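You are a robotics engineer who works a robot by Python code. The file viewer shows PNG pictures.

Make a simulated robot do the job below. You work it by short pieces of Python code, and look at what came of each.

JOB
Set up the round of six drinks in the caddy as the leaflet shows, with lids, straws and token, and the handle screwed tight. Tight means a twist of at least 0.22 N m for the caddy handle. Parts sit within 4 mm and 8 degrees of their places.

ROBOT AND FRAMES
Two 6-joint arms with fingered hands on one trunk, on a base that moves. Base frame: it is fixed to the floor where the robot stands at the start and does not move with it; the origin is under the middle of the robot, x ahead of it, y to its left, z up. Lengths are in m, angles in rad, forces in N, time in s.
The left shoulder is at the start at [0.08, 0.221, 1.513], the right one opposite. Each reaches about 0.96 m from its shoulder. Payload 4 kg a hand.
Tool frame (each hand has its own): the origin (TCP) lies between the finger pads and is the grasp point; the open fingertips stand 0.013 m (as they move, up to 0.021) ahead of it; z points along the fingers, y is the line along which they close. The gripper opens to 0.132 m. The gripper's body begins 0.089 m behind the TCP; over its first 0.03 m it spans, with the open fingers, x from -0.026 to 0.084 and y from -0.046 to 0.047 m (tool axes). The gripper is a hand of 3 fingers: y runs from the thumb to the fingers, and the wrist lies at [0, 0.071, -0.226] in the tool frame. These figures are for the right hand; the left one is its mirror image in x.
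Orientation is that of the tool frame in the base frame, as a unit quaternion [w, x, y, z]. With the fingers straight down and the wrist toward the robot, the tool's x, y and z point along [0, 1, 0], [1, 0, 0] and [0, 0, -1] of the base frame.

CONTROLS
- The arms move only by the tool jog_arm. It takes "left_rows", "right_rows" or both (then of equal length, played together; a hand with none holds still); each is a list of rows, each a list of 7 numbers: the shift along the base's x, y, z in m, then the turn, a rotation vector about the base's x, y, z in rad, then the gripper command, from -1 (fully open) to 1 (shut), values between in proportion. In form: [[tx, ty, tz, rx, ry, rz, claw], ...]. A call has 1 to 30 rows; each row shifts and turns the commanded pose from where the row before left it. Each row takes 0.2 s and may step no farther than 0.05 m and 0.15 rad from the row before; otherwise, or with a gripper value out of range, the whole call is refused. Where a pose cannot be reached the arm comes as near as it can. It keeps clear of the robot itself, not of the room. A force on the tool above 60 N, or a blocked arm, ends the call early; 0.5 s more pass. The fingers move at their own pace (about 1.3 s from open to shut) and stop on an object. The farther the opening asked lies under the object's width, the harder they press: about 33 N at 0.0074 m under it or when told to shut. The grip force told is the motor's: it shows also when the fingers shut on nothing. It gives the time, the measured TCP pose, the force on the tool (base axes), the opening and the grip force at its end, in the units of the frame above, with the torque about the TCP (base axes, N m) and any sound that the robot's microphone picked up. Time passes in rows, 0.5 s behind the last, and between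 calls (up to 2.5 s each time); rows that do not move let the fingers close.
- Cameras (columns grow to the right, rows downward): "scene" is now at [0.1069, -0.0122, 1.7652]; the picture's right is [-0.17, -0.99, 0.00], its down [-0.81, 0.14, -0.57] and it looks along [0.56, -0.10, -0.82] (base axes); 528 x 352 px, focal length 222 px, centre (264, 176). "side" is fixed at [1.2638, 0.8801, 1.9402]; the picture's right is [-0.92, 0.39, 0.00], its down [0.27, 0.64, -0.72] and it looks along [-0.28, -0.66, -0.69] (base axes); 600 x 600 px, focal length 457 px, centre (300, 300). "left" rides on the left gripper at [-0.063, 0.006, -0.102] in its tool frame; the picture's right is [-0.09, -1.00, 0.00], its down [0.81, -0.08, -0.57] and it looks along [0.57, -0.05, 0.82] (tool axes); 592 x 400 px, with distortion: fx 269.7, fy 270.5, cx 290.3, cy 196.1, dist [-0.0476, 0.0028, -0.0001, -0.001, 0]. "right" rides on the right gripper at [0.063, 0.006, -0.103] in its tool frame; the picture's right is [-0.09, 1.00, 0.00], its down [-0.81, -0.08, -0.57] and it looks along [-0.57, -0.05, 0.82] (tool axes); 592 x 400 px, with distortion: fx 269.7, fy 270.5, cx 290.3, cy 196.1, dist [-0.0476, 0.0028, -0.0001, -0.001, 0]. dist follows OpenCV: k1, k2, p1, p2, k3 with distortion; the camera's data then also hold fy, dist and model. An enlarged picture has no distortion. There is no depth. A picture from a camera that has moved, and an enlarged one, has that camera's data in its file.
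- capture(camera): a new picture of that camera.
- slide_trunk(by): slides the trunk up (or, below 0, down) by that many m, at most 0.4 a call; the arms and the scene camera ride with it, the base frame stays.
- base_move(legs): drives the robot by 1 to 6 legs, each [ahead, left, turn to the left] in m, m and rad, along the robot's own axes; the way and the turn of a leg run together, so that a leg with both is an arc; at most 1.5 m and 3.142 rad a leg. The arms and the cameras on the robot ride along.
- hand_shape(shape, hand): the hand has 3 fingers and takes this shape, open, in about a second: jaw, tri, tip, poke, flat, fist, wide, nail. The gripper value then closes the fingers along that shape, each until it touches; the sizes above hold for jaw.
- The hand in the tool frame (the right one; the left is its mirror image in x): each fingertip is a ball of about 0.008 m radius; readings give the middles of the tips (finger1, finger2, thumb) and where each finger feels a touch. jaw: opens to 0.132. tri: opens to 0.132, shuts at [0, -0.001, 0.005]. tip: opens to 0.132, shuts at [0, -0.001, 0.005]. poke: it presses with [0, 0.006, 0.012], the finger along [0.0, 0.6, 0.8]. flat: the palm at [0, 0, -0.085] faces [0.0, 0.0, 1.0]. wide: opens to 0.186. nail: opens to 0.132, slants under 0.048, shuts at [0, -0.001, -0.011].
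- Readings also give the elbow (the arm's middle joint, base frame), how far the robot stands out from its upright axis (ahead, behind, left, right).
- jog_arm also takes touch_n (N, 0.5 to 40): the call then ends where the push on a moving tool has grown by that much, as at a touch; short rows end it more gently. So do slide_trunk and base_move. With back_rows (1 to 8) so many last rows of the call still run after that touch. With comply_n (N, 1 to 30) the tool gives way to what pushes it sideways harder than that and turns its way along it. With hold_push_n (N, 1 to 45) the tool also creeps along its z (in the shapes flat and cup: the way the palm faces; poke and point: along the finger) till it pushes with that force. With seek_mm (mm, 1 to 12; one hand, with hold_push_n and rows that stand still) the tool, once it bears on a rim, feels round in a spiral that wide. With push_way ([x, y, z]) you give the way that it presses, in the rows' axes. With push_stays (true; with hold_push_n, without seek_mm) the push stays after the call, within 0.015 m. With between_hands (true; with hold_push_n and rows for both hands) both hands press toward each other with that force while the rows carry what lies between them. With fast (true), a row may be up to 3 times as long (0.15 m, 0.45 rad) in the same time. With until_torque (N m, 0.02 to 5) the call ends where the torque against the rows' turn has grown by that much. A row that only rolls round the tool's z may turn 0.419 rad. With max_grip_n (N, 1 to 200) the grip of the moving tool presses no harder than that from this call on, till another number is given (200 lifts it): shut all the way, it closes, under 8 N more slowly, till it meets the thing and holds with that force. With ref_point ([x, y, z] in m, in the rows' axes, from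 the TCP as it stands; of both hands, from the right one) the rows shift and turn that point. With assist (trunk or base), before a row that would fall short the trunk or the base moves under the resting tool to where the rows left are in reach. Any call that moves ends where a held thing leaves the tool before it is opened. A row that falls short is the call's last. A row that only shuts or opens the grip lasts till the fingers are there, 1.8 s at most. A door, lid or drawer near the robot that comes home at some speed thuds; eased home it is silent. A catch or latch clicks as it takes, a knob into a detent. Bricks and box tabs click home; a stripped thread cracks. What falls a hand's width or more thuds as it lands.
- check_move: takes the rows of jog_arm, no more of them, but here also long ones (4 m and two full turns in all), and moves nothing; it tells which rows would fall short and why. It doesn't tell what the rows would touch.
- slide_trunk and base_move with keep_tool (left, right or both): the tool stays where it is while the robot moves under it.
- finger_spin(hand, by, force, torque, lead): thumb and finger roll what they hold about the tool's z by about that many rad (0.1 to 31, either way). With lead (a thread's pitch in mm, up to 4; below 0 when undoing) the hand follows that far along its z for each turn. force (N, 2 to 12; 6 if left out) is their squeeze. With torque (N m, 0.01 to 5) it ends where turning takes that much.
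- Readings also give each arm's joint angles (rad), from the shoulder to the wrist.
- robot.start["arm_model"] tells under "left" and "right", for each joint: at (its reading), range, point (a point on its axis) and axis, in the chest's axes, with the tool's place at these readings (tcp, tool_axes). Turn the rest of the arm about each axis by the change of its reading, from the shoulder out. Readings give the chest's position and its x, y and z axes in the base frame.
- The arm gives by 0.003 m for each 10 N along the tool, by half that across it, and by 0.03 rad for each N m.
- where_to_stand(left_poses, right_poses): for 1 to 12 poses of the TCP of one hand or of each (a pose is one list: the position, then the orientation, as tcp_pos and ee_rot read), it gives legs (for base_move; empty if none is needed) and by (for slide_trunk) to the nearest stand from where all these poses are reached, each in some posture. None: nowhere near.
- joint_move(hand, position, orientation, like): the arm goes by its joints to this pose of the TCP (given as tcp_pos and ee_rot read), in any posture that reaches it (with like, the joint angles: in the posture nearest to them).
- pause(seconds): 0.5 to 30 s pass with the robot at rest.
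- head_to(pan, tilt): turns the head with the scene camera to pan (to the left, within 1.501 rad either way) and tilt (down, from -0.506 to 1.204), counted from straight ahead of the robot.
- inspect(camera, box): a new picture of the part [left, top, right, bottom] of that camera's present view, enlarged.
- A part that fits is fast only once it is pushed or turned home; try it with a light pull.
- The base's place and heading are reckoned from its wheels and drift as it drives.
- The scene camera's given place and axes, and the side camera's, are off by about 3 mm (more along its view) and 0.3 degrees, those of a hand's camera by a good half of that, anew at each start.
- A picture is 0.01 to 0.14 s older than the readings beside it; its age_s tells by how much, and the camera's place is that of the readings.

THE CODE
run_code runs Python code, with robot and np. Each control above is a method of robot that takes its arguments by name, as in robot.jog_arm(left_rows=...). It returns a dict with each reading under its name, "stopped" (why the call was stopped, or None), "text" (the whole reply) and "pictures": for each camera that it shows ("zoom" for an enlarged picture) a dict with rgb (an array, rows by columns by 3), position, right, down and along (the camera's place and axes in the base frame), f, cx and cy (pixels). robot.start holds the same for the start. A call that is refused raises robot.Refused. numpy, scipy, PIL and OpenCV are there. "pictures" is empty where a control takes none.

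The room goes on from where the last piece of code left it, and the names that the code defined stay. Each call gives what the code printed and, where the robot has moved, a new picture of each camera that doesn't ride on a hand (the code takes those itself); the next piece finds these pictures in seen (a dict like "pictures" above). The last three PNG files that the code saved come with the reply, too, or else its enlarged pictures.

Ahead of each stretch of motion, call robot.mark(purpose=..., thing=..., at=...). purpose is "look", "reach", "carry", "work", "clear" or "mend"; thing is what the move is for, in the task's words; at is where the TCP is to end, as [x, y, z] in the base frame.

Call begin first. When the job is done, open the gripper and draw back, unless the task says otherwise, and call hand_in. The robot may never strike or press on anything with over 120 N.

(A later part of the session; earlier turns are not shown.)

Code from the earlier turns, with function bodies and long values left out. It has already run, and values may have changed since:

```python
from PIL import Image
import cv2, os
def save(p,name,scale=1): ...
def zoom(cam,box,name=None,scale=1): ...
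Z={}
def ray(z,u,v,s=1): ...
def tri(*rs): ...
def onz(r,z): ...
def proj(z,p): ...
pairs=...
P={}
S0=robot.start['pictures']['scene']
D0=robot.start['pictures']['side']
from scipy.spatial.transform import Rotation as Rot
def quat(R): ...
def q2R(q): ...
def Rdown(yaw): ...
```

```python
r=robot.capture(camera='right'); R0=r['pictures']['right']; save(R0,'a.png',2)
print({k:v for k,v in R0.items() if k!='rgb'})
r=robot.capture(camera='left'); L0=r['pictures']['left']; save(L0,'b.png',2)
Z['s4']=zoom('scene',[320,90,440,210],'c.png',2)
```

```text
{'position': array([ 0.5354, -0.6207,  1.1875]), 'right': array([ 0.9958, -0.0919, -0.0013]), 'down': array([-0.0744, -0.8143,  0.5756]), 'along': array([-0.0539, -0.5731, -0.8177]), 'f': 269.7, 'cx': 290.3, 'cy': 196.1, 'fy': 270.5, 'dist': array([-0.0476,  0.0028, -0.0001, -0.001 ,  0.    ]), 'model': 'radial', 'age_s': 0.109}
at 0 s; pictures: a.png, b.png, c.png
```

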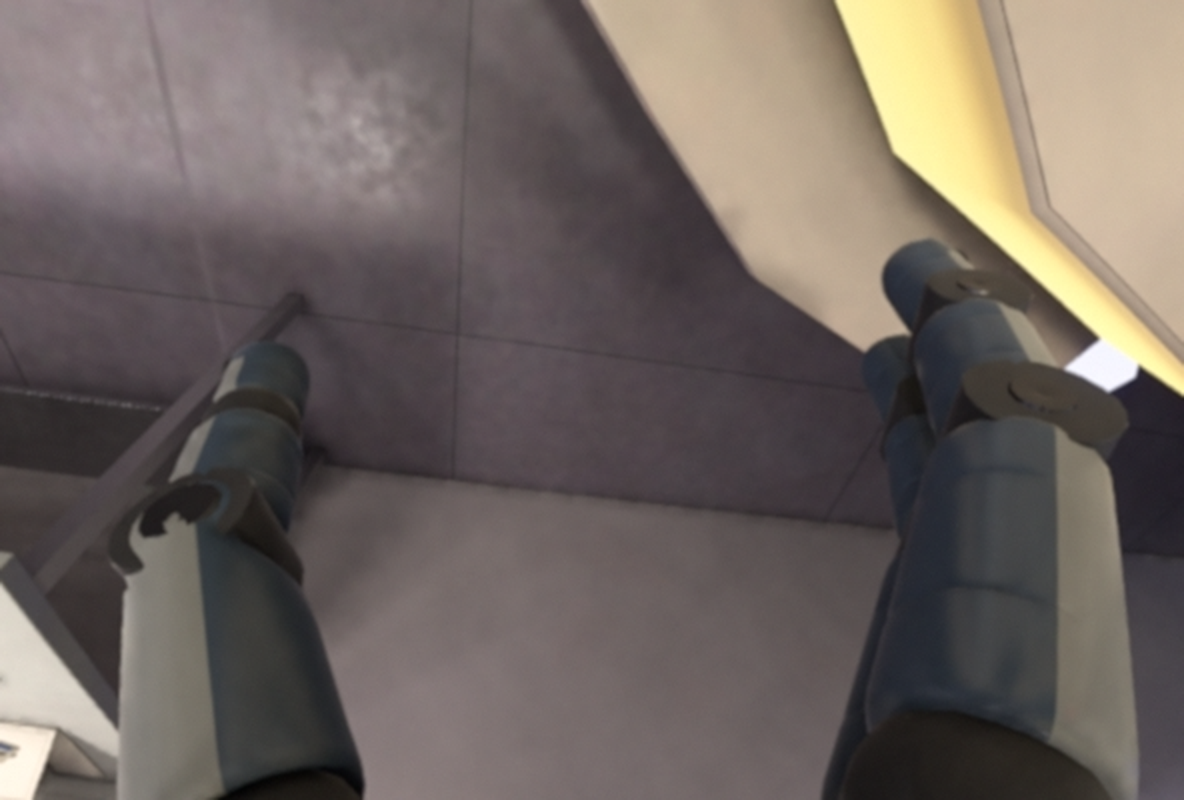

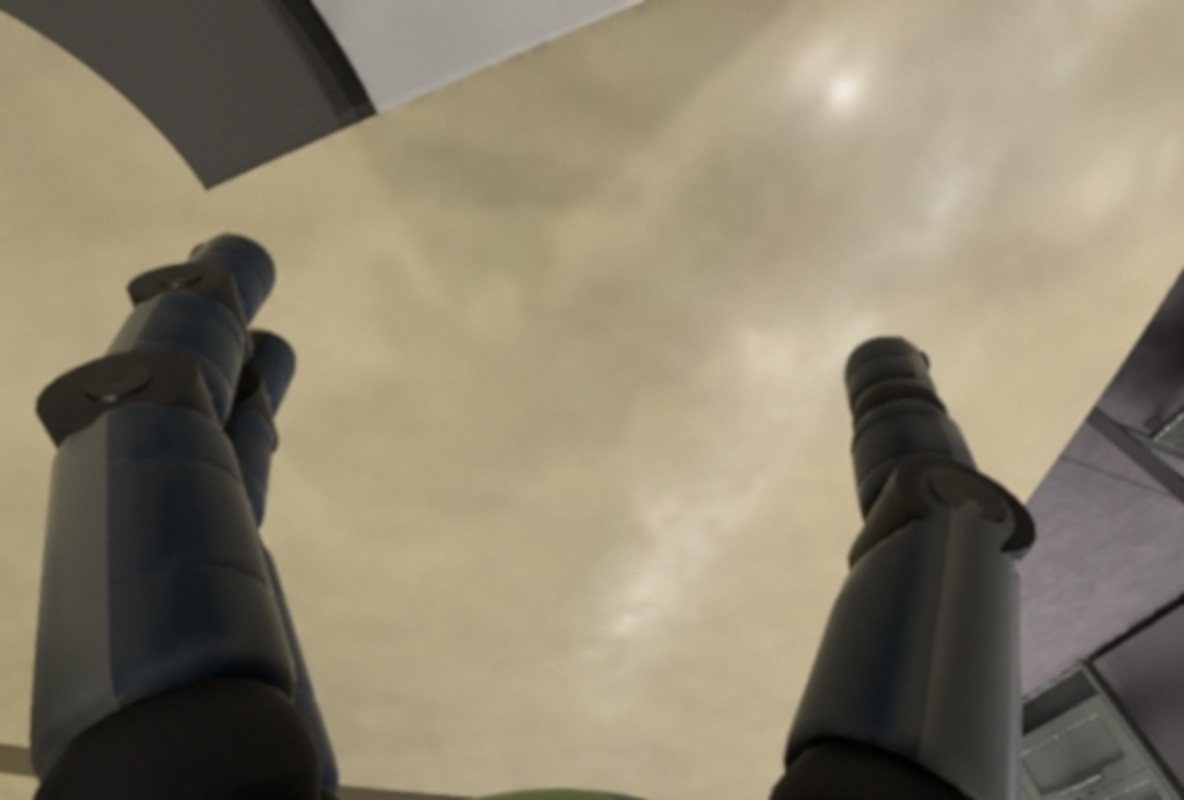

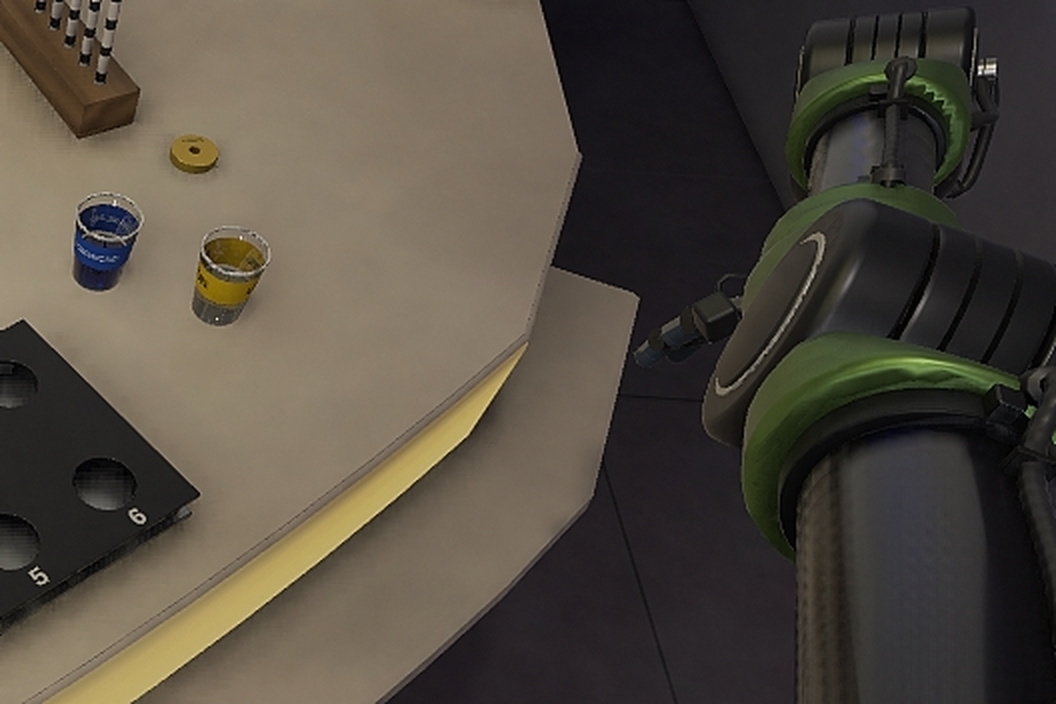

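```python
def rayh(z,u,v,s=1):
    if s!=1: u=(u+0.5)/s-0.5; v=(v+0.5)/s-0.5
    if 'dist' in z:
        K=np.array([[z['f'],0,z['cx']],[0,z['fy'],z['cy']],[0,0,1]])
        x,y=cv2.undistortPoints(np.array([[[u,v]]],float),K,np.array(z['dist']))[0,0]
    else: x=(u-z['cx'])/z['f'];y=(v-z['cy'])/z['f']
    d=np.array(z['along'])+np.array(z['right'])*x+np.array(z['down'])*y
    return np.array(z['position'],float),d/np.linalg.norm(d)
print('topA',tri(rayh(R0,1049,205,2),ray(Z['s4'],524,335,2)))
print('yellowA',tri(rayh(R0,893,152,2),ray(Z['s4'],469,434,2)))
ps=tri(rayh(R0,750,274,2),ray(Z['s4'],592,497,2));print('shelfA',ps)
hs=ps[0][2]
zz=zoom('scene',[150,120,450,352])
print([np.round(onz(ray(zz,u,v,2),hs)[:2],3).tolist() for u,v in [(0,685),(130,631),(280,557),(415,478),(520,408),(640,320),(730,240),(797,178),(828,65)]])
print([np.round(onz(ray(zz,u,v,2),0.25)[:2],3).tolist() for u,v in [(280,675),(283,630),(300,590),(345,564),(400,552),(460,542),(495,555),(520,590),(538,640)]])
# leaflet corners
Z['s5']=zoom('scene',[15,120,205,255])
print('leaf TR',tri(ray(Z['s5'],395,23),ray(D0,(717/2*500/600+100) ,(615/2*500/600+120-(500-330)/2))))
print([onz(ray(Z['s5'],u,v),0.952) for u,v in [(488,196),(205,344)]])
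print([onz(ray(D0,u,v),0.952) for u,v in [(375,371),(529,472),(413,334),(561,415)]])
print('blue lid',onz(ray(D0,323.2,392),0.97))
```

```text
topA (array([ 0.7504, -0.7092,  0.9346]), [np.float64(0.0008914494277274777), np.float64(0.0008914494277277482)])
yellowA (array([ 0.7414, -0.7113,  0.8028]), [np.float64(0.002211171779973179), np.float64(0.0022111717799732)])
shelfA (array([ 0.6492, -0.7857,  0.8114]), [np.float64(0.0046364741088121), np.float64(0.00463647410881232)])
[[0.141, 0.461], [0.167, 0.32], [0.214, 0.143], [0.274, -0.036], [0.338, -0.194], [0.433, -0.403], [0.538, -0.594], [0.632, -0.759], [0.868, -0.945]]
[[0.09, 0.245], [0.157, 0.236], [0.215, 0.2], [0.243, 0.111], [0.245, 0.002], [0.242, -0.118], [0.209, -0.181], [0.144, -0.215], [0.062, -0.228]]
leaf TR (array([0.7435, 0.2509, 1.2149]), [np.float64(0.000249895344082598), np.float64(0.000249895344082538)])
[array([0.612 , 0.1916, 0.952 ]), array([0.4396, 0.5765, 0.952 ])]
[array([0.7827, 0.2678, 0.952 ]), array([0.6066, 0.649 , 0.952 ]), array([0.6148, 0.195 , 0.952 ]), array([0.4279, 0.5666, 0.952 ])]
blue lid [0.9451 0.2849 0.97  ]
at 0 s; pictures: 027_zoom.png, 028_zoom.png
```

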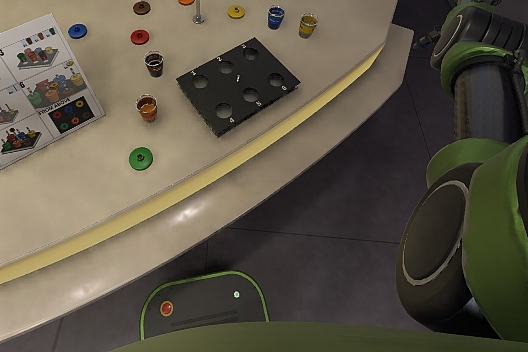

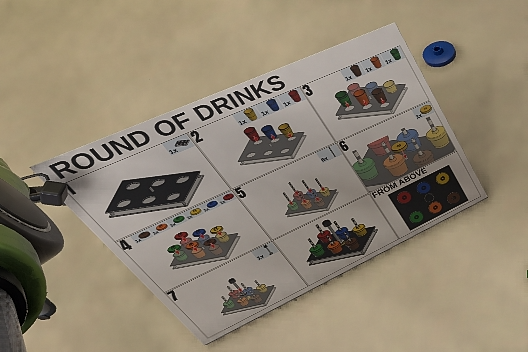

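```python
zb=zoom('side',[100,120,600,450])
def ony(r,y): o,d=r; return o+d*(y-o[1])/d[1]
def onx(r,x): o,d=r; return o+d*(x-o[0])/d[0]
m=ony(ray(zb,1098,374,2),0); print('front mid',m)
for u,v in [(1043,333),(1072,360),(1128,392),(1140,395),(1180,412),(1200,410),(928,640),(950,655),(1005,690),(1060,722)]:
    print((u,v),onx(ray(zb,u,v,2),m[0]),onz(ray(zb,u,v,2),m[2]))
zoom('side',[440,0,600,400],'a.png',2)
AM=robot.start['arm_model']
def fk(hand,q):
    m=AM[hand];R=np.eye(3);t=np.zeros(3);pts=[];axs=[]
    for i in range(7):
        a=np.array(m['axis'][i]);p=np.array(m['point'][i])
        pts.append(R@p+t);axs.append(R@a)
        if np.linalg.norm(a)<0.5: continue
        Ri=Rot.from_rotvec(a/np.linalg.norm(a)*(q[i]-m['at'][i])).as_matrix()
        t=R@(p-Ri@p)+t;R=R@Ri
    T=np.array(m['tool_axes']).T
    return R@np.array(m['tcp'])+t,R@T,np.array(pts),np.array(axs)
def ik(hand,p,R,q0,it=60):
    q=np.array(q0,float);rg=np.array(AM[hand]['range'])
    for _ in range(it):
        pp,RR,pts,axs=fk(hand,q)
        e=np.r_[p-pp,0.3*Rot.from_matrix(R@RR.T).as_rotvec()]
        if np.linalg.norm(e)<1e-4: break
        J=np.vstack([np.cross(axs,pp-pts).T,0.3*axs.T])
        dq=J.T@np.linalg.solve(J@J.T+1e-4*np.eye(6),e)
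        dq*=min(1,0.4/max(abs(dq).max(),1e-9))
        q=np.clip(q+dq,rg[:,0],rg[:,1])
    return q,np.linalg.norm(e)
for yaw in [0,45,90,135,180,-135,-90,-45]:
    best=[]
    for q4 in [-2,0,2]:
      for q5 in [-1,1]:
        for q6 in [-2,0,2]:
            q,e=ik('right',np.array([0.6,-0.22,-0.45]),Rdown(np.radians(yaw)),[0,0.6,0,1.2,q4,q5,q6])
            if e<1e-3 and not any(np.allclose(q,b,atol=0.05) for b in best): best.append(q)
    print(yaw,[np.round(b,2).tolist() for b in best])
```

```text
front mid [-0.0208  0.      1.1677]
(1043, 333) [-0.0208 -0.1054  1.176 ] [-0.0347 -0.1161  1.1677]
(1072, 360) [-0.0208 -0.0454  1.165 ] [-0.0163 -0.0422  1.1677]
(1128, 392) [-0.0208  0.0512  1.1686] [-0.0223  0.0503  1.1677]
(1140, 395) [-0.0208  0.0685  1.1738] [-0.031   0.0621  1.1677]
(1180, 412) [-0.0208  0.1278  1.1825] [-0.046   0.1131  1.1677]
(1200, 410) [-0.0208  0.1498  1.1982] [-0.0736  0.1198  1.1677]
(928, 640) [-0.0208 -0.0964  0.5815] [0.5334 0.3249 1.1677]
(950, 655) [-0.0208 -0.0433  0.5924] [0.5275 0.3509 1.1677]
(1005, 690) [-0.0208  0.0778  0.6217] [0.5111 0.41   1.1677]
(1060, 722) [-0.0208  0.1845  0.6529] [0.493  0.4627 1.1677]
0 []
45 []
90 [[-0.14, 0.45, 0.0, 1.51, -0.76, -1.95, -1.73], [-0.14, 0.45, 0.0, 1.51, 2.39, 1.95, 1.41]]
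135 [[-0.11, 0.32, 0.0, 1.71, -0.52, -1.55, -2.37], [-0.11, 0.32, 0.0, 1.71, 2.62, 1.55, 0.77]]
180 []
-135 [[0.1, 0.32, 0.0, 1.71, -2.62, 1.55, -0.77], [0.1, 0.32, 0.0, 1.71, 0.52, -1.55, 2.37]]
-90 [[0.13, 0.45, 0.0, 1.51, 0.76, -1.95, 1.73], [0.13, 0.45, 0.0, 1.51, -2.39, 1.95, -1.41]]
-45 []
at 0 s; pictures: a.png
```

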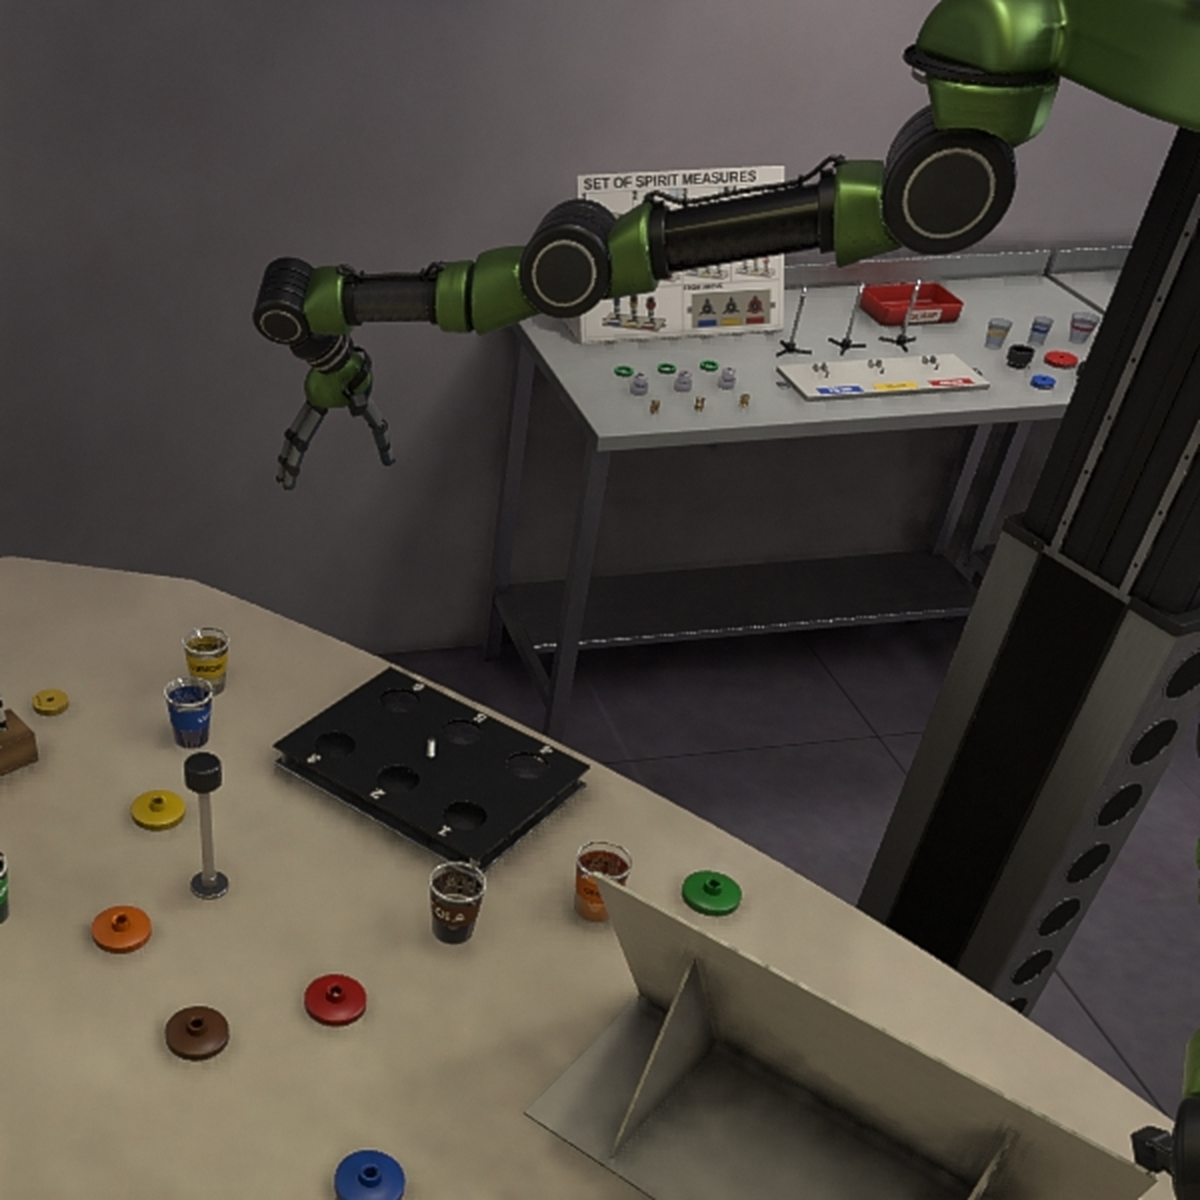

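```python
import time
shelf=np.array([[0.141, 0.461], [0.167, 0.32], [0.214, 0.143], [0.274, -0.036], [0.338, -0.194], [0.433, -0.403], [0.538, -0.594], [0.645, -0.78], [0.868, -0.945]])
def dshelf(p):
    best=1e9
    for a,b in zip(shelf[:-1],shelf[1:]):
        t=np.clip((p-a)@(b-a)/((b-a)@(b-a)),0,1);v=p-(a+t*(b-a));n=np.array([(b-a)[1],-(b-a)[0]])
        if np.linalg.norm(v)<abs(best): best=np.linalg.norm(v)*np.sign(v@n)
    return best
def pose(p,yaw): return [float(x) for x in p]+[float(x) for x in quat(Rdown(np.radians(yaw)))]
def show(tag,**kw):
    t=time.time();r=robot.where_to_stand(**kw)
    l=r.get('legs')
    print(tag,l,r.get('by'),'' if not l else round(dshelf(np.array(l[0][:2])),3),round(time.time()-t,1))
for yaw in [135,160,-160]:
    show(('red',yaw),right_poses=[pose([1.2485,-0.256,1.005],yaw)])
for yaw in [-135,-110,170]:
    show(('Lblue',yaw),left_poses=[pose([0.945,0.285,0.96],yaw)])
show('both',right_poses=[pose([1.2485,-0.256,1.005],170)],left_poses=[pose([0.945,0.285,0.96],-120)])
for x in [1.0,1.05,1.1,1.15,1.2]:
    show(('far',x),left_poses=[pose([x,0.25,1.0],-140)],right_poses=[pose([x+0.14,-0.15,1.0],175)])
```

```text
('red', 135) None None  0.3
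('red', 160) [[0.375, -0.45, 0.0], [0.0, 0.0, 1.047]] -0.2 0.073 0.3
('red', -160) [[0.3, -0.3, 0.0], [0.0, 0.0, 1.047]] -0.2 0.078 0.4
('Lblue', -135) [[0.225, -0.075, 0.0], [0.0, 0.0, -0.262]] -0.2 0.06 0.3
('Lblue', -110) [[0.225, -0.075, 0.0], [0.0, 0.0, -0.262]] -0.3 0.06 0.4
('Lblue', 170) [[0.225, -0.075, 0.0], [0.0, 0.0, -0.262]] -0.2 0.06 0.3
both None None  0.4
('far', 1.0) None None  0.5
('far', 1.05) None None  0.5
('far', 1.1) None None  0.5
('far', 1.15) None None  0.5
('far', 1.2) None None  0.5
at 0 s; pictures: scene, side
```

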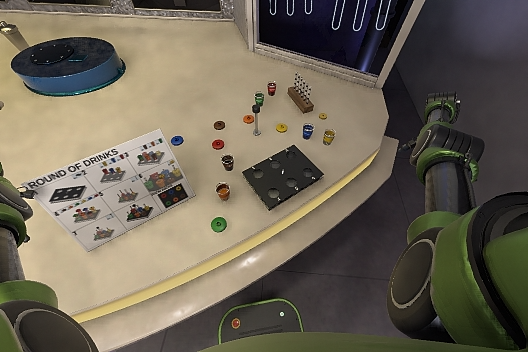

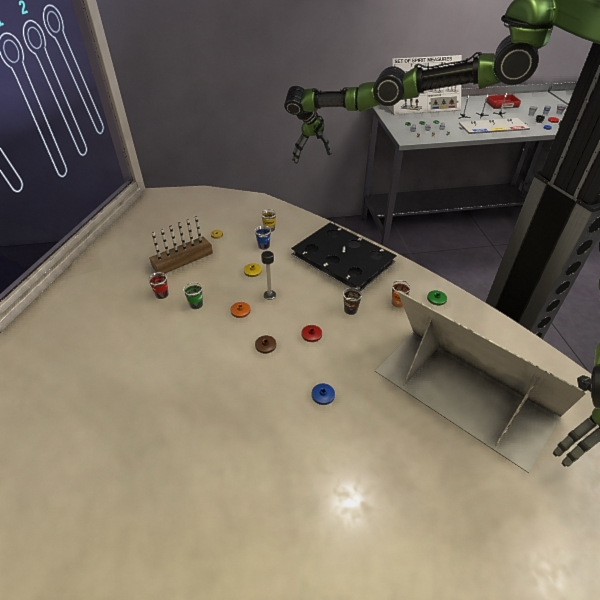

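```python
def zat(cam,base,p,k=6):
    # enlarged picture centred on 3D point p; base = full picture dict for that camera
    u,v=projh(base,p)[0];H,W=base['rgb'].shape[:2]
    w=W/k;h=H/k
    l=int(round(np.clip(u-w/2,0,W-w)));t=int(round(np.clip(v-h/2,0,H-h)))
    return robot.inspect(camera=cam,box=[l,t,min(W,l+int(np.ceil(w))),min(H,t+int(np.ceil(h)))])['pictures']['zoom']
def projh(z,p):
    q=np.atleast_2d(p)-np.array(z['position'])
    a=q@np.array(z['along']);x=(q@np.array(z['right']))/a;y=(q@np.array(z['down']))/a
    if 'dist' in z:
        k1,k2,p1,p2,k3=z['dist'];r2=x*x+y*y;g=1+k1*r2+k2*r2*r2
        x,y=x*g+2*p1*x*y+p2*(r2+2*x*x),y*g+p1*(r2+2*y*y)+2*p2*x*y
        return np.stack([z['cx']+z['f']*x,z['cy']+z['fy']*y],-1)
    return np.stack([z['cx']+z['f']*x,z['cy']+z['f']*y],-1)
def crop(z,p,half=70,s=4,curves=(),gain=1.0):
    u,v=projh(z,p)[0];u=int(round(u));v=int(round(v))
    M=np.array([[s,0,-(u-half)*s+(s-1)/2],[0,s,-(v-half)*s+(s-1)/2]],float)
    im=cv2.warpAffine(np.asarray(z['rgb']).astype(np.uint8),M,(2*half*s,2*half*s),flags=cv2.INTER_CUBIC)
    if gain!=1: im=(255*(im/255.)**(1/gain)).astype(np.uint8)
    im=np.ascontiguousarray(im)
    for c in curves:
        uv=projh(z,c)@M[:,:2].T+M[:,2]
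        for a in uv: cv2.circle(im,(int(round(a[0])),int(round(a[1]))),1,(0,255,255),-1)
    return im
def sheet(ims,name,cols=3):
    h=max(i.shape[0] for i in ims);w=max(i.shape[1] for i in ims)
    rows=(len(ims)+cols-1)//cols;o=np.zeros((rows*h,min(cols,len(ims))*w,3),np.uint8)
    for k,i in enumerate(ims): o[k//cols*h:k//cols*h+i.shape[0],k%cols*w:k%cols*w+i.shape[1]]=i
    Image.fromarray(o).save(name)
def circ(c,r,n=48,ax=None):
    t=np.linspace(0,2*np.pi,n,endpoint=False)
    e1,e2=np.array([1.,0,0]),np.array([0,1.,0])
    if ax is not None:
        e2=np.cross(ax,e1);e2/=np.linalg.norm(e2);e1=np.cross(e2,ax)
    return np.array(c)+r*(np.outer(np.cos(t),e1)+np.outer(np.sin(t),e2))
P['Lbl']=np.array([0.945,0.285,0.97])
ims=[];ZZ={}
for k,dz in [('cola',-0.03),('Lre',-0.01),('token',0)]:
    for cam,b in [('scene',S0),('side',D0)]:
        ZZ[k,cam]=zat(cam,b,P[k]+[0,0,dz])
for cam in ['scene','side']:
    for k,dz in [('cola',-0.03),('Lre',-0.01),('token',0)]:
        ims.append(crop(ZZ[k,cam],P[k]+[0,0,dz],half=100 if k=='cola' else 66,s=2 if k=='cola' else 3,gain=1.3))
sheet(ims,'a.png')
for k in ZZ: print(k,ZZ[k]['f'],ZZ[k]['cx'],ZZ[k]['cy'])
```

```text
('cola', 'scene') 1321.7 478.8 256.5
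('cola', 'side') 2743.1 -12.0 288.0
('Lre', 'scene') 1321.7 538.4 369.9
('Lre', 'side') 2743.1 228.0 108.0
('token', 'scene') 1321.7 -88.0 536.9
('token', 'side') 2743.1 798.0 696.0
at 0 s; pictures: a.png
```

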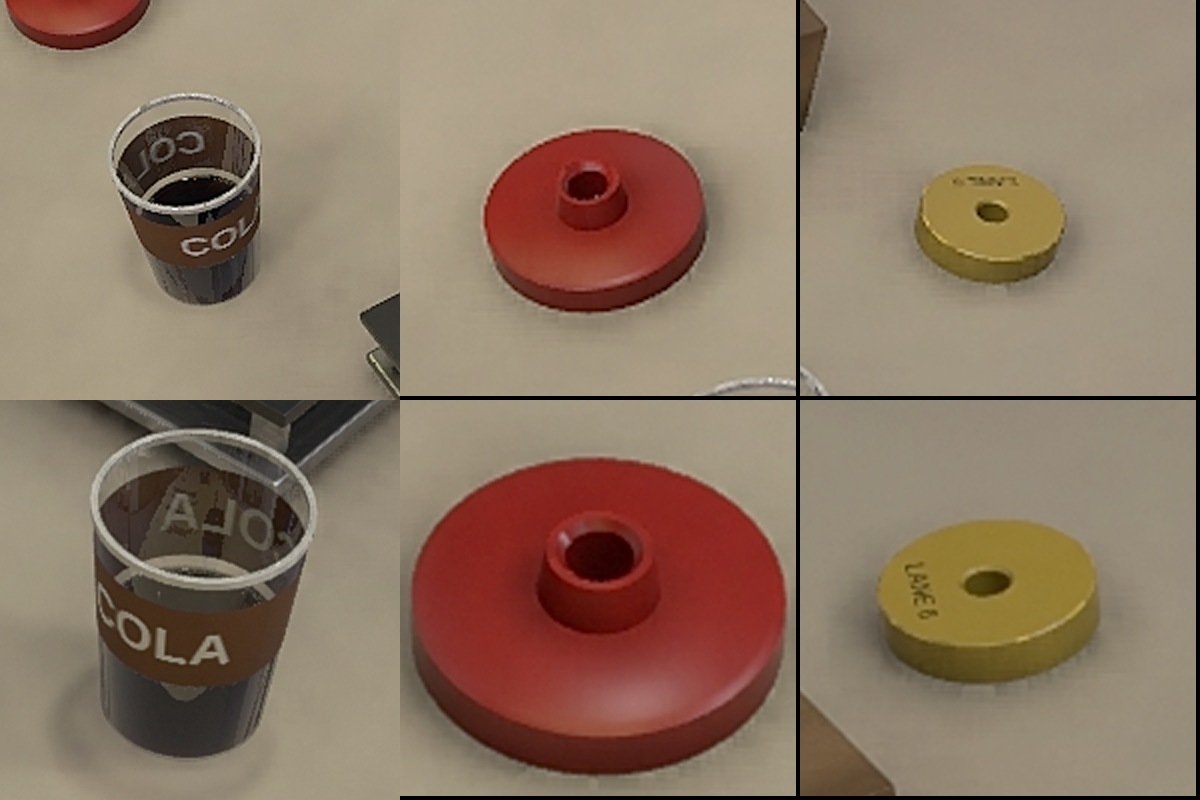

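```python
m=AM['right'];pt=np.array(m['point'])
print('upper',np.linalg.norm(pt[3]-pt[1]),'fore',np.linalg.norm(pt[5]-pt[3]))
qq=np.array(m['at']);
for q3 in [0.035,0.15,0.28,0.4,0.5]:
    qq[3]=q3;_,_,pts,_=fk('right',qq);print(q3,np.linalg.norm(pts[5]-pts[1]))
def Rz(a): return Rot.from_rotvec([0,0,a]).as_matrix()
def shoulder(st,hand): return np.array([st[0],st[1],0])+Rz(st[2])@np.array([0.0786,0.2208 if hand=='left' else -0.2208,0])
def need(st,hand,p,L=0.712,off=0.066):
    d=np.linalg.norm((np.array(p)-shoulder(st,hand))[:2])-off
    if d>L: return -9
    return p[2]+0.226+np.sqrt(L*L-d*d)-1.513
res=[]
for x in np.arange(0.2,0.5,0.01):
  for y in np.arange(-0.6,-0.1,0.01):
    for h in np.radians(np.arange(0,60,2.5)):
        st=(x,y,h)
        a=need(st,'right',[1.2485,-0.256,1.005]);b=need(st,'left',[0.945,0.285,0.963])
        if min(a,b)<-0.2: continue
        cl=min(dshelf((np.array([x,y,0])+Rz(h)@np.array([cx,cy,0]))[:2]) for cx,cy in [(-0.02,0.07),(-0.02,-0.07),(-0.04,0.12),(-0.04,-0.12)])
        if cl>0.05: res.append((min(a,b),x,y,np.degrees(h),a,b,cl,dshelf(np.array([x,y]))))
res.sort(reverse=True)
print(np.array(res[:15]))
```

```text
upper 0.376880750370724 fore 0.3441688248519904
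0.035 0.7182565109839116
0.15 0.7207118844805198
0.28 0.7206247966949468
0.4 0.717848372070761
0.5 0.7135646248029631
[[-0.0795  0.38   -0.37   27.5    -0.0795 -0.0716  0.0521  0.0346]
 [-0.0805  0.35   -0.31   30.     -0.0805 -0.0781  0.0502  0.0371]
 [-0.0817  0.39   -0.39   27.5    -0.074  -0.0817  0.053   0.0338]
 [-0.0875  0.37   -0.35   27.5    -0.0875 -0.0637  0.0517  0.0354]
 [-0.0922  0.35   -0.32   30.     -0.0903 -0.0922  0.0543  0.0412]
 [-0.0925  0.38   -0.38   27.5    -0.0925 -0.0876  0.0569  0.0387]
 [-0.093   0.39   -0.38   25.     -0.093  -0.0441  0.0503  0.0296]
 [-0.0942  0.4    -0.41   27.5    -0.0707 -0.0942  0.0539  0.0329]
 [-0.0962  0.34   -0.29   30.     -0.0962 -0.0757  0.051   0.0379]
 [-0.0976  0.36   -0.34   30.     -0.0782 -0.0976  0.0535  0.0404]
 [-0.0984  0.36   -0.33   27.5    -0.0984 -0.0577  0.0525  0.0362]
 [-0.0992  0.39   -0.4    27.5    -0.0875 -0.0992  0.0578  0.0379]
 [-0.0997  0.38   -0.36   25.     -0.0997 -0.0357  0.0503  0.0305]
 [-0.1001  0.37   -0.36   27.5    -0.1001 -0.0784  0.0561  0.0396]
 [-0.1035  0.41   -0.43   25.     -0.1035 -0.0843  0.0528  0.0332]]
at 0 s; pictures: none, as the robot has not moved
```

```python
ST=(0.375,-0.37,np.radians(27))
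def w2c(st,dz,p,R):
    c=np.array([st[0],st[1],1.5123+dz])+Rz(st[2])@np.array([0.0041,0,0])
    return Rz(st[2]).T@(np.array(p)-c),Rz(st[2]).T@R
def c2w(st,dz,p):
    c=np.array([st[0],st[1],1.5123+dz])+Rz(st[2])@np.array([0.0041,0,0])
    return np.atleast_2d(p)@Rz(st[2]).T+c
def test(hand,name,p,rels,dz=0,st=ST):
    v=np.array(p)-shoulder(st,hand);az=np.degrees(np.arctan2(v[1],v[0]));out=[]
    for rel in rels:
        pc,Rc=w2c(st,dz,p,Rdown(np.radians(az+rel)))
        sg=1 if hand=='right' else -1
        q0=[-sg*(np.radians(az)-st[2]),0.6,0,1.3,-0.5*np.sign(rel)*sg,-1.4,-2.4*np.sign(rel)*sg]
        q,e=ik(hand,pc,Rc,q0,100)
        el=c2w(st,dz,fk(hand,q)[2][3])[0]
        out.append('%d:%s'%((az+rel)%360,'X' if e>1e-3 else 'q3 %.2f q5 %.2f el(%.2f %.2f %.2f)'%(q[3],q[5],*el)))
    print(hand[0],name,'d=%.2f az=%d'%(np.linalg.norm(v[:2]),az),' | '.join(out))
def at(k,z): return [P[k][0],P[k][1],z]
rels=[-120,-140,-165]
test('right','red',at('red',1.005),rels,-0.1)
for k in ['green','blue','yellow','orange','cola']: test('right',k,at(k,1.005),rels)
for k in ['h1','h2','h3','h4','h5','h6','stud']:
    test('right',k,at(k,1.01),rels);test('right',k+'hi',at(k,1.22),rels)
for k in ['st1','st6']: test('right',k,at(k,1.08),rels)
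for k in ['token','Lye','Lor','Lgr','Lre']: test('right',k,at(k,0.965),rels)
for k in ['orange','cola','h1','h2','h4','h5','h6']: test('left',k,at(k,1.01),rels)
for k in ['Lre','Lbr','Lbl']: test('left',k,at(k,0.965),rels,-0.08)
```

```text
r red d=0.76 az=21 261:X | 241:X | 216:q3 0.56 q5 -0.94 el(0.87 -0.41 1.26)
r green d=0.71 az=30 270:X | 250:q3 0.37 q5 -0.91 el(0.84 -0.38 1.34) | 225:q3 0.64 q5 -0.83 el(0.81 -0.38 1.29)
r blue d=0.36 az=27 267:q3 2.05 q5 -1.66 el(0.55 -0.53 1.14) | 247:q3 2.11 q5 -1.47 el(0.53 -0.54 1.14) | 222:q3 2.15 q5 -1.29 el(0.51 -0.55 1.14)
r yellow d=0.28 az=15 255:q3 2.25 q5 -1.68 el(0.46 -0.53 1.14) | 235:q3 2.30 q5 -1.45 el(0.44 -0.54 1.15) | 210:q3 2.34 q5 -1.24 el(0.42 -0.55 1.16)
r orange d=0.60 az=86 326:q3 1.19 q5 -1.44 el(0.59 -0.31 1.21) | 306:q3 1.30 q5 -1.28 el(0.58 -0.33 1.20) | 281:q3 1.37 q5 -1.14 el(0.57 -0.34 1.19)
r cola d=0.60 az=71 311:q3 1.20 q5 -1.44 el(0.64 -0.33 1.21) | 291:q3 1.30 q5 -1.28 el(0.63 -0.34 1.20) | 266:q3 1.37 q5 -1.14 el(0.61 -0.35 1.19)
r h1 d=0.46 az=75 315:q3 1.77 q5 -1.62 el(0.58 -0.44 1.15) | 295:q3 1.84 q5 -1.44 el(0.57 -0.46 1.14) | 270:q3 1.89 q5 -1.29 el(0.56 -0.47 1.14)
r h1hi d=0.46 az=75 315:X | 295:q3 2.12 q5 -1.96 el(0.61 -0.36 1.19) | 270:q3 2.18 q5 -1.88 el(0.60 -0.36 1.18)
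r h2 d=0.40 az=67 307:q3 1.98 q5 -1.66 el(0.56 -0.50 1.14) | 287:q3 2.04 q5 -1.47 el(0.55 -0.52 1.14) | 262:q3 2.08 q5 -1.31 el(0.55 -0.53 1.14)
r h2hi d=0.40 az=67 307:X | 287:X | 262:q3 2.39 q5 -1.98 el(0.60 -0.41 1.16)
r h3 d=0.34 az=56 296:q3 2.13 q5 -1.68 el(0.53 -0.54 1.14) | 276:q3 2.18 q5 -1.48 el(0.52 -0.56 1.14) | 251:q3 2.22 q5 -1.30 el(0.51 -0.58 1.14)
r h3hi d=0.34 az=56 296:X | 276:X | 251:X
r h4 d=0.40 az=89 329:q3 1.96 q5 -1.66 el(0.55 -0.49 1.14) | 309:q3 2.02 q5 -1.47 el(0.55 -0.51 1.14) | 284:q3 2.07 q5 -1.31 el(0.55 -0.53 1.14)
r h4hi d=0.40 az=89 329:X | 309:X | 284:q3 2.37 q5 -1.97 el(0.56 -0.39 1.16)
r h5 d=0.32 az=81 321:q3 2.17 q5 -1.68 el(0.53 -0.57 1.14) | 301:q3 2.22 q5 -1.48 el(0.53 -0.59 1.14) | 276:q3 2.26 q5 -1.29 el(0.53 -0.61 1.14)
r h5hi d=0.32 az=81 321:X | 301:X | 276:X
r h6 d=0.25 az=70 310:q3 2.33 q5 -1.69 el(0.48 -0.62 1.15) | 290:q3 2.37 q5 -1.45 el(0.47 -0.65 1.16) | 265:q3 2.40 q5 -1.22 el(0.48 -0.67 1.17)
r h6hi d=0.25 az=70 310:X | 290:X | 265:X
r stud d=0.36 az=73 313:q3 2.09 q5 -1.68 el(0.54 -0.53 1.14) | 293:q3 2.14 q5 -1.48 el(0.54 -0.55 1.14) | 268:q3 2.18 q5 -1.30 el(0.53 -0.57 1.14)
r studhi d=0.36 az=73 313:X | 293:X | 268:X
r st1 d=0.69 az=12 252:q3 0.79 q5 -1.39 el(0.86 -0.49 1.31) | 232:q3 0.95 q5 -1.25 el(0.84 -0.49 1.28) | 207:q3 1.06 q5 -1.14 el(0.82 -0.48 1.26)
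r st6 d=0.54 az=11 251:q3 1.62 q5 -1.69 el(0.73 -0.51 1.19) | 231:q3 1.70 q5 -1.54 el(0.72 -0.51 1.18) | 206:q3 1.76 q5 -1.41 el(0.70 -0.50 1.17)
r token d=0.46 az=4 244:q3 1.68 q5 -1.52 el(0.63 -0.54 1.15) | 224:q3 1.75 q5 -1.33 el(0.61 -0.53 1.14) | 199:q3 1.80 q5 -1.17 el(0.60 -0.53 1.14)
r Lye d=0.49 az=34 274:q3 1.57 q5 -1.50 el(0.65 -0.48 1.15) | 254:q3 1.65 q5 -1.31 el(0.63 -0.48 1.15) | 229:q3 1.70 q5 -1.15 el(0.61 -0.49 1.14)
r Lor d=0.66 az=41 281:q3 0.57 q5 -1.17 el(0.79 -0.35 1.29) | 261:q3 0.79 q5 -1.03 el(0.76 -0.37 1.25) | 236:q3 0.91 q5 -0.89 el(0.74 -0.37 1.24)
r Lgr d=0.64 az=97 337:q3 0.85 q5 -1.27 el(0.54 -0.27 1.24) | 317:q3 0.99 q5 -1.11 el(0.53 -0.29 1.22) | 292:q3 1.08 q5 -0.96 el(0.52 -0.31 1.21)
r Lre d=0.70 az=61 301:X | 281:X | 256:q3 0.57 q5 -0.74 el(0.70 -0.27 1.29)
l orange d=0.32 az=40 280:q3 2.18 q5 -1.69 el(0.31 -0.16 1.14) | 260:q3 2.23 q5 -1.48 el(0.29 -0.17 1.14) | 235:q3 2.27 q5 -1.28 el(0.28 -0.19 1.14)
l cola d=0.43 az=24 264:q3 1.88 q5 -1.65 el(0.41 -0.12 1.14) | 244:q3 1.95 q5 -1.46 el(0.39 -0.12 1.14) | 219:q3 1.99 q5 -1.30 el(0.37 -0.13 1.14)
l h1 d=0.32 az=10 250:q3 2.18 q5 -1.69 el(0.30 -0.14 1.14) | 230:q3 2.23 q5 -1.48 el(0.28 -0.14 1.14) | 205:q3 2.27 q5 -1.29 el(0.26 -0.15 1.14)
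l h2 d=0.35 az=-4 235:q3 2.09 q5 -1.68 el(0.34 -0.13 1.14) | 215:q3 2.15 q5 -1.48 el(0.32 -0.13 1.14) | 190:q3 2.19 q5 -1.30 el(0.30 -0.13 1.14)
l h4 d=0.21 az=2 242:q3 2.40 q5 -1.69 el(0.20 -0.09 1.17) | 222:q3 2.44 q5 -1.43 el(0.17 -0.09 1.18) | 197:q3 2.47 q5 -1.16 el(0.14 -0.12 1.19)
l h5 d=0.26 az=-17 222:q3 2.31 q5 -1.69 el(0.26 -0.08 1.15) | 202:q3 2.35 q5 -1.46 el(0.24 -0.07 1.16) | 177:q3 2.39 q5 -1.23 el(0.21 -0.08 1.17)
l h6 d=0.33 az=-29 210:q3 2.16 q5 -1.69 el(0.32 -0.11 1.14) | 190:q3 2.21 q5 -1.48 el(0.30 -0.10 1.14) | 165:q3 2.25 q5 -1.29 el(0.28 -0.10 1.14)
l Lre d=0.58 az=22 262:q3 1.38 q5 -1.56 el(0.55 -0.08 1.12) | 242:q3 1.47 q5 -1.40 el(0.53 -0.08 1.11) | 217:q3 1.54 q5 -1.27 el(0.52 -0.08 1.10)
l Lbr d=0.71 az=16 256:q3 0.46 q5 -1.21 el(0.68 -0.07 1.26) | 236:q3 0.73 q5 -1.11 el(0.65 -0.07 1.22) | 211:q3 0.87 q5 -1.00 el(0.63 -0.06 1.20)
l Lbl d=0.73 az=35 275:X | 255:X | 230:q3 0.59 q5 -0.87 el(0.62 0.04 1.24)
at 0 s; pictures: none, as the robot has not moved
```

```python
for st in [ST,(0.395,-0.41,np.radians(27))]:
    print(st,dshelf(np.array(st[:2])))
    for k in ['h3','h5','h6','stud']:
        test('right',k+'hi',at(k,1.19),[-140,-155,-168],0.07,st)
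    test('right','red',at('red',1.005),[-155,-165,-170],-0.08,st)
    test('left','Lbl',at('Lbl',0.965),[-155,-165],-0.1,st)
```

```text
(0.375, -0.37, np.float64(0.47123889803846897)) 0.039145758530892
r h3hi d=0.34 az=56 276:q3 2.39 q5 -1.80 el(0.56 -0.52 1.21) | 261:q3 2.43 q5 -1.71 el(0.55 -0.53 1.21) | 248:q3 2.44 q5 -1.65 el(0.54 -0.53 1.21)
r h5hi d=0.32 az=81 301:q3 2.45 q5 -1.80 el(0.55 -0.53 1.21) | 286:q3 2.48 q5 -1.71 el(0.54 -0.55 1.21) | 273:q3 2.49 q5 -1.65 el(0.54 -0.55 1.21)
r h6hi d=0.25 az=70 290:X | 275:X | 262:X
r studhi d=0.36 az=73 293:q3 2.35 q5 -1.79 el(0.56 -0.50 1.21) | 278:q3 2.38 q5 -1.70 el(0.55 -0.51 1.21) | 265:q3 2.40 q5 -1.65 el(0.55 -0.52 1.21)
r red d=0.76 az=21 226:q3 0.31 q5 -0.85 el(0.88 -0.42 1.31) | 216:q3 0.45 q5 -0.86 el(0.87 -0.41 1.29) | 211:q3 0.48 q5 -0.85 el(0.87 -0.41 1.28)
l Lbl d=0.73 az=35 240:q3 0.62 q5 -0.97 el(0.62 0.04 1.23) | 230:q3 0.68 q5 -0.94 el(0.61 0.04 1.22)
(0.395, -0.41, np.float64(0.47123889803846897)) 0.037490546753687265
r h3hi d=0.36 az=62 282:q3 2.33 q5 -1.79 el(0.59 -0.54 1.21) | 267:q3 2.36 q5 -1.70 el(0.58 -0.55 1.21) | 254:q3 2.38 q5 -1.65 el(0.58 -0.55 1.21)
r h5hi d=0.36 az=85 305:q3 2.34 q5 -1.79 el(0.57 -0.54 1.21) | 290:q3 2.38 q5 -1.70 el(0.57 -0.55 1.21) | 277:q3 2.39 q5 -1.65 el(0.57 -0.56 1.21)
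r h6hi d=0.28 az=76 296:q3 2.54 q5 -1.81 el(0.55 -0.61 1.21) | 281:X | 268:X
r studhi d=0.39 az=78 298:q3 2.26 q5 -1.77 el(0.59 -0.51 1.21) | 283:q3 2.29 q5 -1.69 el(0.58 -0.52 1.21) | 270:q3 2.31 q5 -1.64 el(0.58 -0.53 1.21)
r red d=0.75 az=24 229:q3 0.41 q5 -0.90 el(0.89 -0.44 1.29) | 219:q3 0.51 q5 -0.89 el(0.88 -0.44 1.28) | 214:q3 0.53 q5 -0.88 el(0.88 -0.43 1.27)
l Lbl d=0.74 az=38 243:q3 0.50 q5 -0.91 el(0.64 0.02 1.25) | 233:q3 0.57 q5 -0.89 el(0.63 0.02 1.23)
at 0 s; pictures: none, as the robot has not moved
```

```python
from scipy.interpolate import PchipInterpolator
from scipy.spatial.transform import Slerp
LAST=dict(robot.start)
def upd(r):
    for k,v in r.items():
        if k not in('pictures','text','stopped'): LAST[k]=v
    return r
def tcp(h): return np.array(LAST[h+'_tcp_pos'],float),q2R(LAST[h+'_ee_rot'])
def chest(): return np.array(LAST['chest position'],float),np.array(LAST['chest axes'],float).T
def G(w): return float(np.clip(1-2*w/0.132,-1,1))
def torows(poses,p0,R0):
    rows=[]
    for p,R,g in poses:
        rows.append([float(x) for x in np.r_[p-p0,Rot.from_matrix(R@R0.T).as_rotvec(),g]]);p0,R0=p,R
    return rows
def ease(n,a=0.25):
    t=(np.arange(n)+0.5)/n;v=np.minimum(1,np.minimum(t,1-t)/a*0.85+0.15);s=np.cumsum(v);return s/s[-1]
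c0,C0=chest()
print('leaf top left',onz(ray(D0,585.4,391.3),1.215))
def jpath(hand,qs,n,g):
    qs=np.array(qs);f=PchipInterpolator(np.linspace(0,1,len(qs)),qs);out=[]
    p0,R0=tcp(hand);c,C=chest();pf,Rf,_,_=fk(hand,qs[0]);dp=p0-(c+C@pf)
    for s in ease(n,0.12):
        p,R,_,_=fk(hand,f(s));out.append((c+C@p+dp,C@R,g))
    return out
qR0=np.array(LAST['right_joint angles']);qL0=np.array(LAST['left_joint angles'])
qR1,e=ik('right',C0.T@(np.array([0.72,-0.29,1.20])-c0),C0.T@Rdown(np.radians(193)),[0.1,0.9,0,1.0,0.3,-1.3,2.7],100);print(qR1,e)
qL1,e=ik('left',C0.T@(np.array([0.17,0.58,1.15])-c0),C0.T@Rdown(np.radians(-65)),[1.3,0.3,0,2.0,-0.5,-1.6,-2.4],100);print(qL1,e)
pr=jpath('right',[qR0,qR1],30,G(0.085));pl=jpath('left',[qL0,qL1],30,-1)
for a,b in zip(pr[::3],pl[::3]): print(a[0],a[1][:,2],'|',b[0],b[1][:,2], b[0]+b[1]@np.array([-0.075,0.006,-0.1]))
rr=torows(pr,*tcp('right'));rl=torows(pl,*tcp('left'))
for x in (rr,rl): print(np.linalg.norm(np.array(x)[:,:3],axis=1).max(),np.linalg.norm(np.array(x)[:,3:6],axis=1).max())
print(robot.check_move(left_rows=rl,right_rows=rr)['text'])
```

```text
leaf top left [0.5683 0.6293 1.215 ]
[ 0.1477  0.7284  0.      1.4621  0.2375 -1.5289  2.8388] 2.4061018134177446e-06
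[ 1.1819  0.077   0.      2.3522 -0.5169 -1.8699 -2.615 ] 1.6407446422977193e-06
[ 0.5351 -0.6833  1.0847] [ 0.016  -0.0242 -0.9996] | [0.5277 0.6834 1.0822] [ 0.0099 -0.0049 -1.    ] [0.532  0.6088 1.1826]
[ 0.5797 -0.6911  1.0906] [ 0.1093 -0.2236 -0.9686] | [0.5193 0.6965 1.0749] [ 0.0675 -0.0378 -0.997 ] [0.5113 0.6251 1.1774]
[ 0.6297 -0.6916  1.1085] [ 0.1811 -0.4535 -0.8727] | [0.4993 0.7087 1.0693] [ 0.1288 -0.0747 -0.9889] [0.4758 0.6418 1.1724]
[ 0.6658 -0.6783  1.1314] [ 0.1815 -0.6213 -0.7623] | [0.4701 0.714  1.0681] [ 0.1698 -0.1021 -0.9802] [0.4329 0.6518 1.1701]
[ 0.6886 -0.6504  1.1523] [ 0.1223 -0.7172 -0.6861] | [0.4331 0.7117 1.0709] [ 0.1904 -0.119  -0.9745] [0.3843 0.6546 1.171 ]
[ 0.7016 -0.6077  1.1668] [ 0.0334 -0.7371 -0.675 ] | [0.3896 0.7018 1.0776] [ 0.1908 -0.1241 -0.9738] [0.3319 0.6497 1.1756]
[ 0.7091 -0.5507  1.174 ] [-0.0472 -0.6783 -0.7333] | [0.3412 0.684  1.088 ] [ 0.1722 -0.1161 -0.9782] [0.2771 0.6368 1.1846]
[ 0.715  -0.48    1.1772] [-0.0877 -0.5397 -0.8373] | [0.2894 0.6587 1.1023] [ 0.1355 -0.0942 -0.9863] [0.2219 0.6157 1.1985]
[ 0.7207 -0.3972  1.1822] [-0.0738 -0.3252 -0.9428] | [0.236  0.626  1.1208] [ 0.082  -0.0582 -0.995 ] [0.1678 0.5865 1.218 ]
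[ 0.7244 -0.3144  1.1941] [-0.02   -0.0772 -0.9968] | [0.1874 0.5905 1.1414] [ 0.0199 -0.0142 -0.9997] [0.121  0.553  1.2406]
0.03025403463528286 0.12950764176855786
0.022955684470662135 0.047891183219146316
every row is in reach
left fingertips at the last pose, as now bent (base frame): [[0.193, 0.506, 1.145], [0.214, 0.516, 1.145], [0.14, 0.646, 1.145]]
right fingertips at the last pose, as now bent (base frame): [[0.652, -0.317, 1.195], [0.647, -0.294, 1.195], [0.795, -0.272, 1.196]]
at 0 s; pictures: scene, side
```

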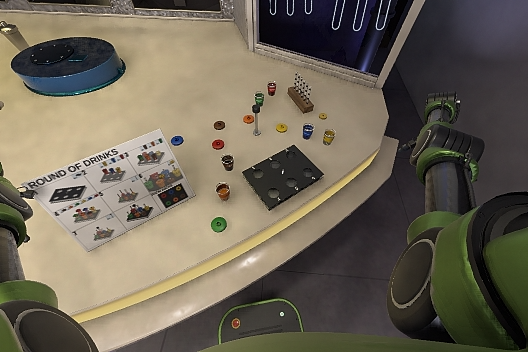

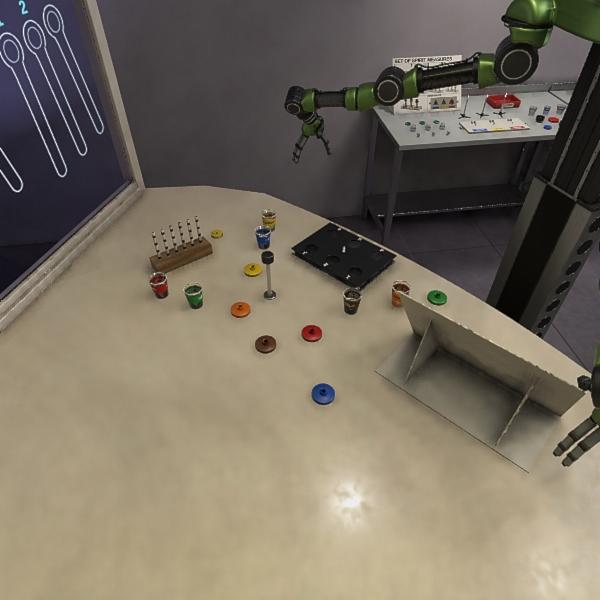

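```python
START={}
names=[k for k in P if not k.startswith('c_') and not k.startswith('block') and k!='base4']
for k in names:
    for cam,b in [('scene',S0),('side',D0)]:
        START[k,cam]=zat(cam,b,P[k]-[0,0,0.02])
HR0=zoom('right',[0,0,592,400]); HL0=zoom('left',[0,0,592,400])
def brief(r,hands=('right',)):
    s='t=%.1f stopped=%s'%(r['clock'],r['stopped'])
    for h in hands:
        p,R=tcp(h)
        s+='\n %s p=%s yaw=%.1f z=%s F=%s T=%s w=%.4f gf=%s'%(h,p,np.degrees(np.arctan2(R[1,1],R[0,1]))%360,np.round(R[:2,2],3),r[h+'_force'],r[h+'_torque'],r[h+'_width'],r[h+'_grasp_force'])
    extra=[k for k in r if k not in robot.start]
    for k in extra: s+='\n %s: %s'%(k,r[k])
    print(s)
robot.mark(purpose='reach',thing='red drink',at=[0.72,-0.29,1.20])
r=upd(robot.jog_arm(left_rows=rl,right_rows=rr));print(r['text'])
save(robot.capture(camera='right')['pictures']['right'],'a.png',2)
```

```text
clock: 7.5
left_tcp_pos: [0.172, 0.5774, 1.1496]
left_ee_rot: [0.002, 0.976, 0.218, -0.002]
left_force: [0.6, 0.2, 0.0]
left_torque: [0.02, -0.03, 0.02]
left_width: 0.1319
left_grasp_force: 0.1
left_shape: jaw
left_fingertips: [[-0.0127, 0.0737, 0.0046], [0.0124, 0.0739, 0.006], [0.001, -0.0746, 0.0044]]
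left_joint angles: [1.187, 0.073, 0.0, 2.358, -0.517, -1.876, -2.618]
left_elbow: [0.1034, 0.2808, 1.1414]
right_tcp_pos: [0.7219, -0.2903, 1.2001]
right_ee_rot: [0.002, 0.784, -0.621, 0.001]
right_force: [-0.7, -0.6, -0.6]
right_torque: [0.03, -0.01, 0.0]
right_width: 0.0835
right_grasp_force: 0.1
right_shape: jaw
right_fingertips: [[0.0119, 0.0501, 0.0054], [-0.0121, 0.0497, 0.0055], [0.0002, -0.0508, 0.0031]]
right_joint angles: [0.148, 0.728, 0.0, 1.471, 0.237, -1.538, 2.836]
right_elbow: [0.3579, -0.2623, 1.2583]
left joints allow a turn about the tool's z of: [0.524, -0.349]
right joints allow a turn about the tool's z of: [0.175, -1.222]
trunk travel left (down, up): [-0.766, 0.074]
robot x, y, heading: [-0.0003, -0.0008, 0.002]
stands out: [0.8, 0.29, 0.66, 0.38]
chest position: [0.0038, 0.0013, 1.5119]
chest axes: [[1.0, 0.0, -0.0023], [0.0, 1.0, -0.0004], [0.0023, 0.0004, 1.0]]
head pan, tilt: [-0.169, 0.963]
at 7 s; pictures: scene, side, a.png
```

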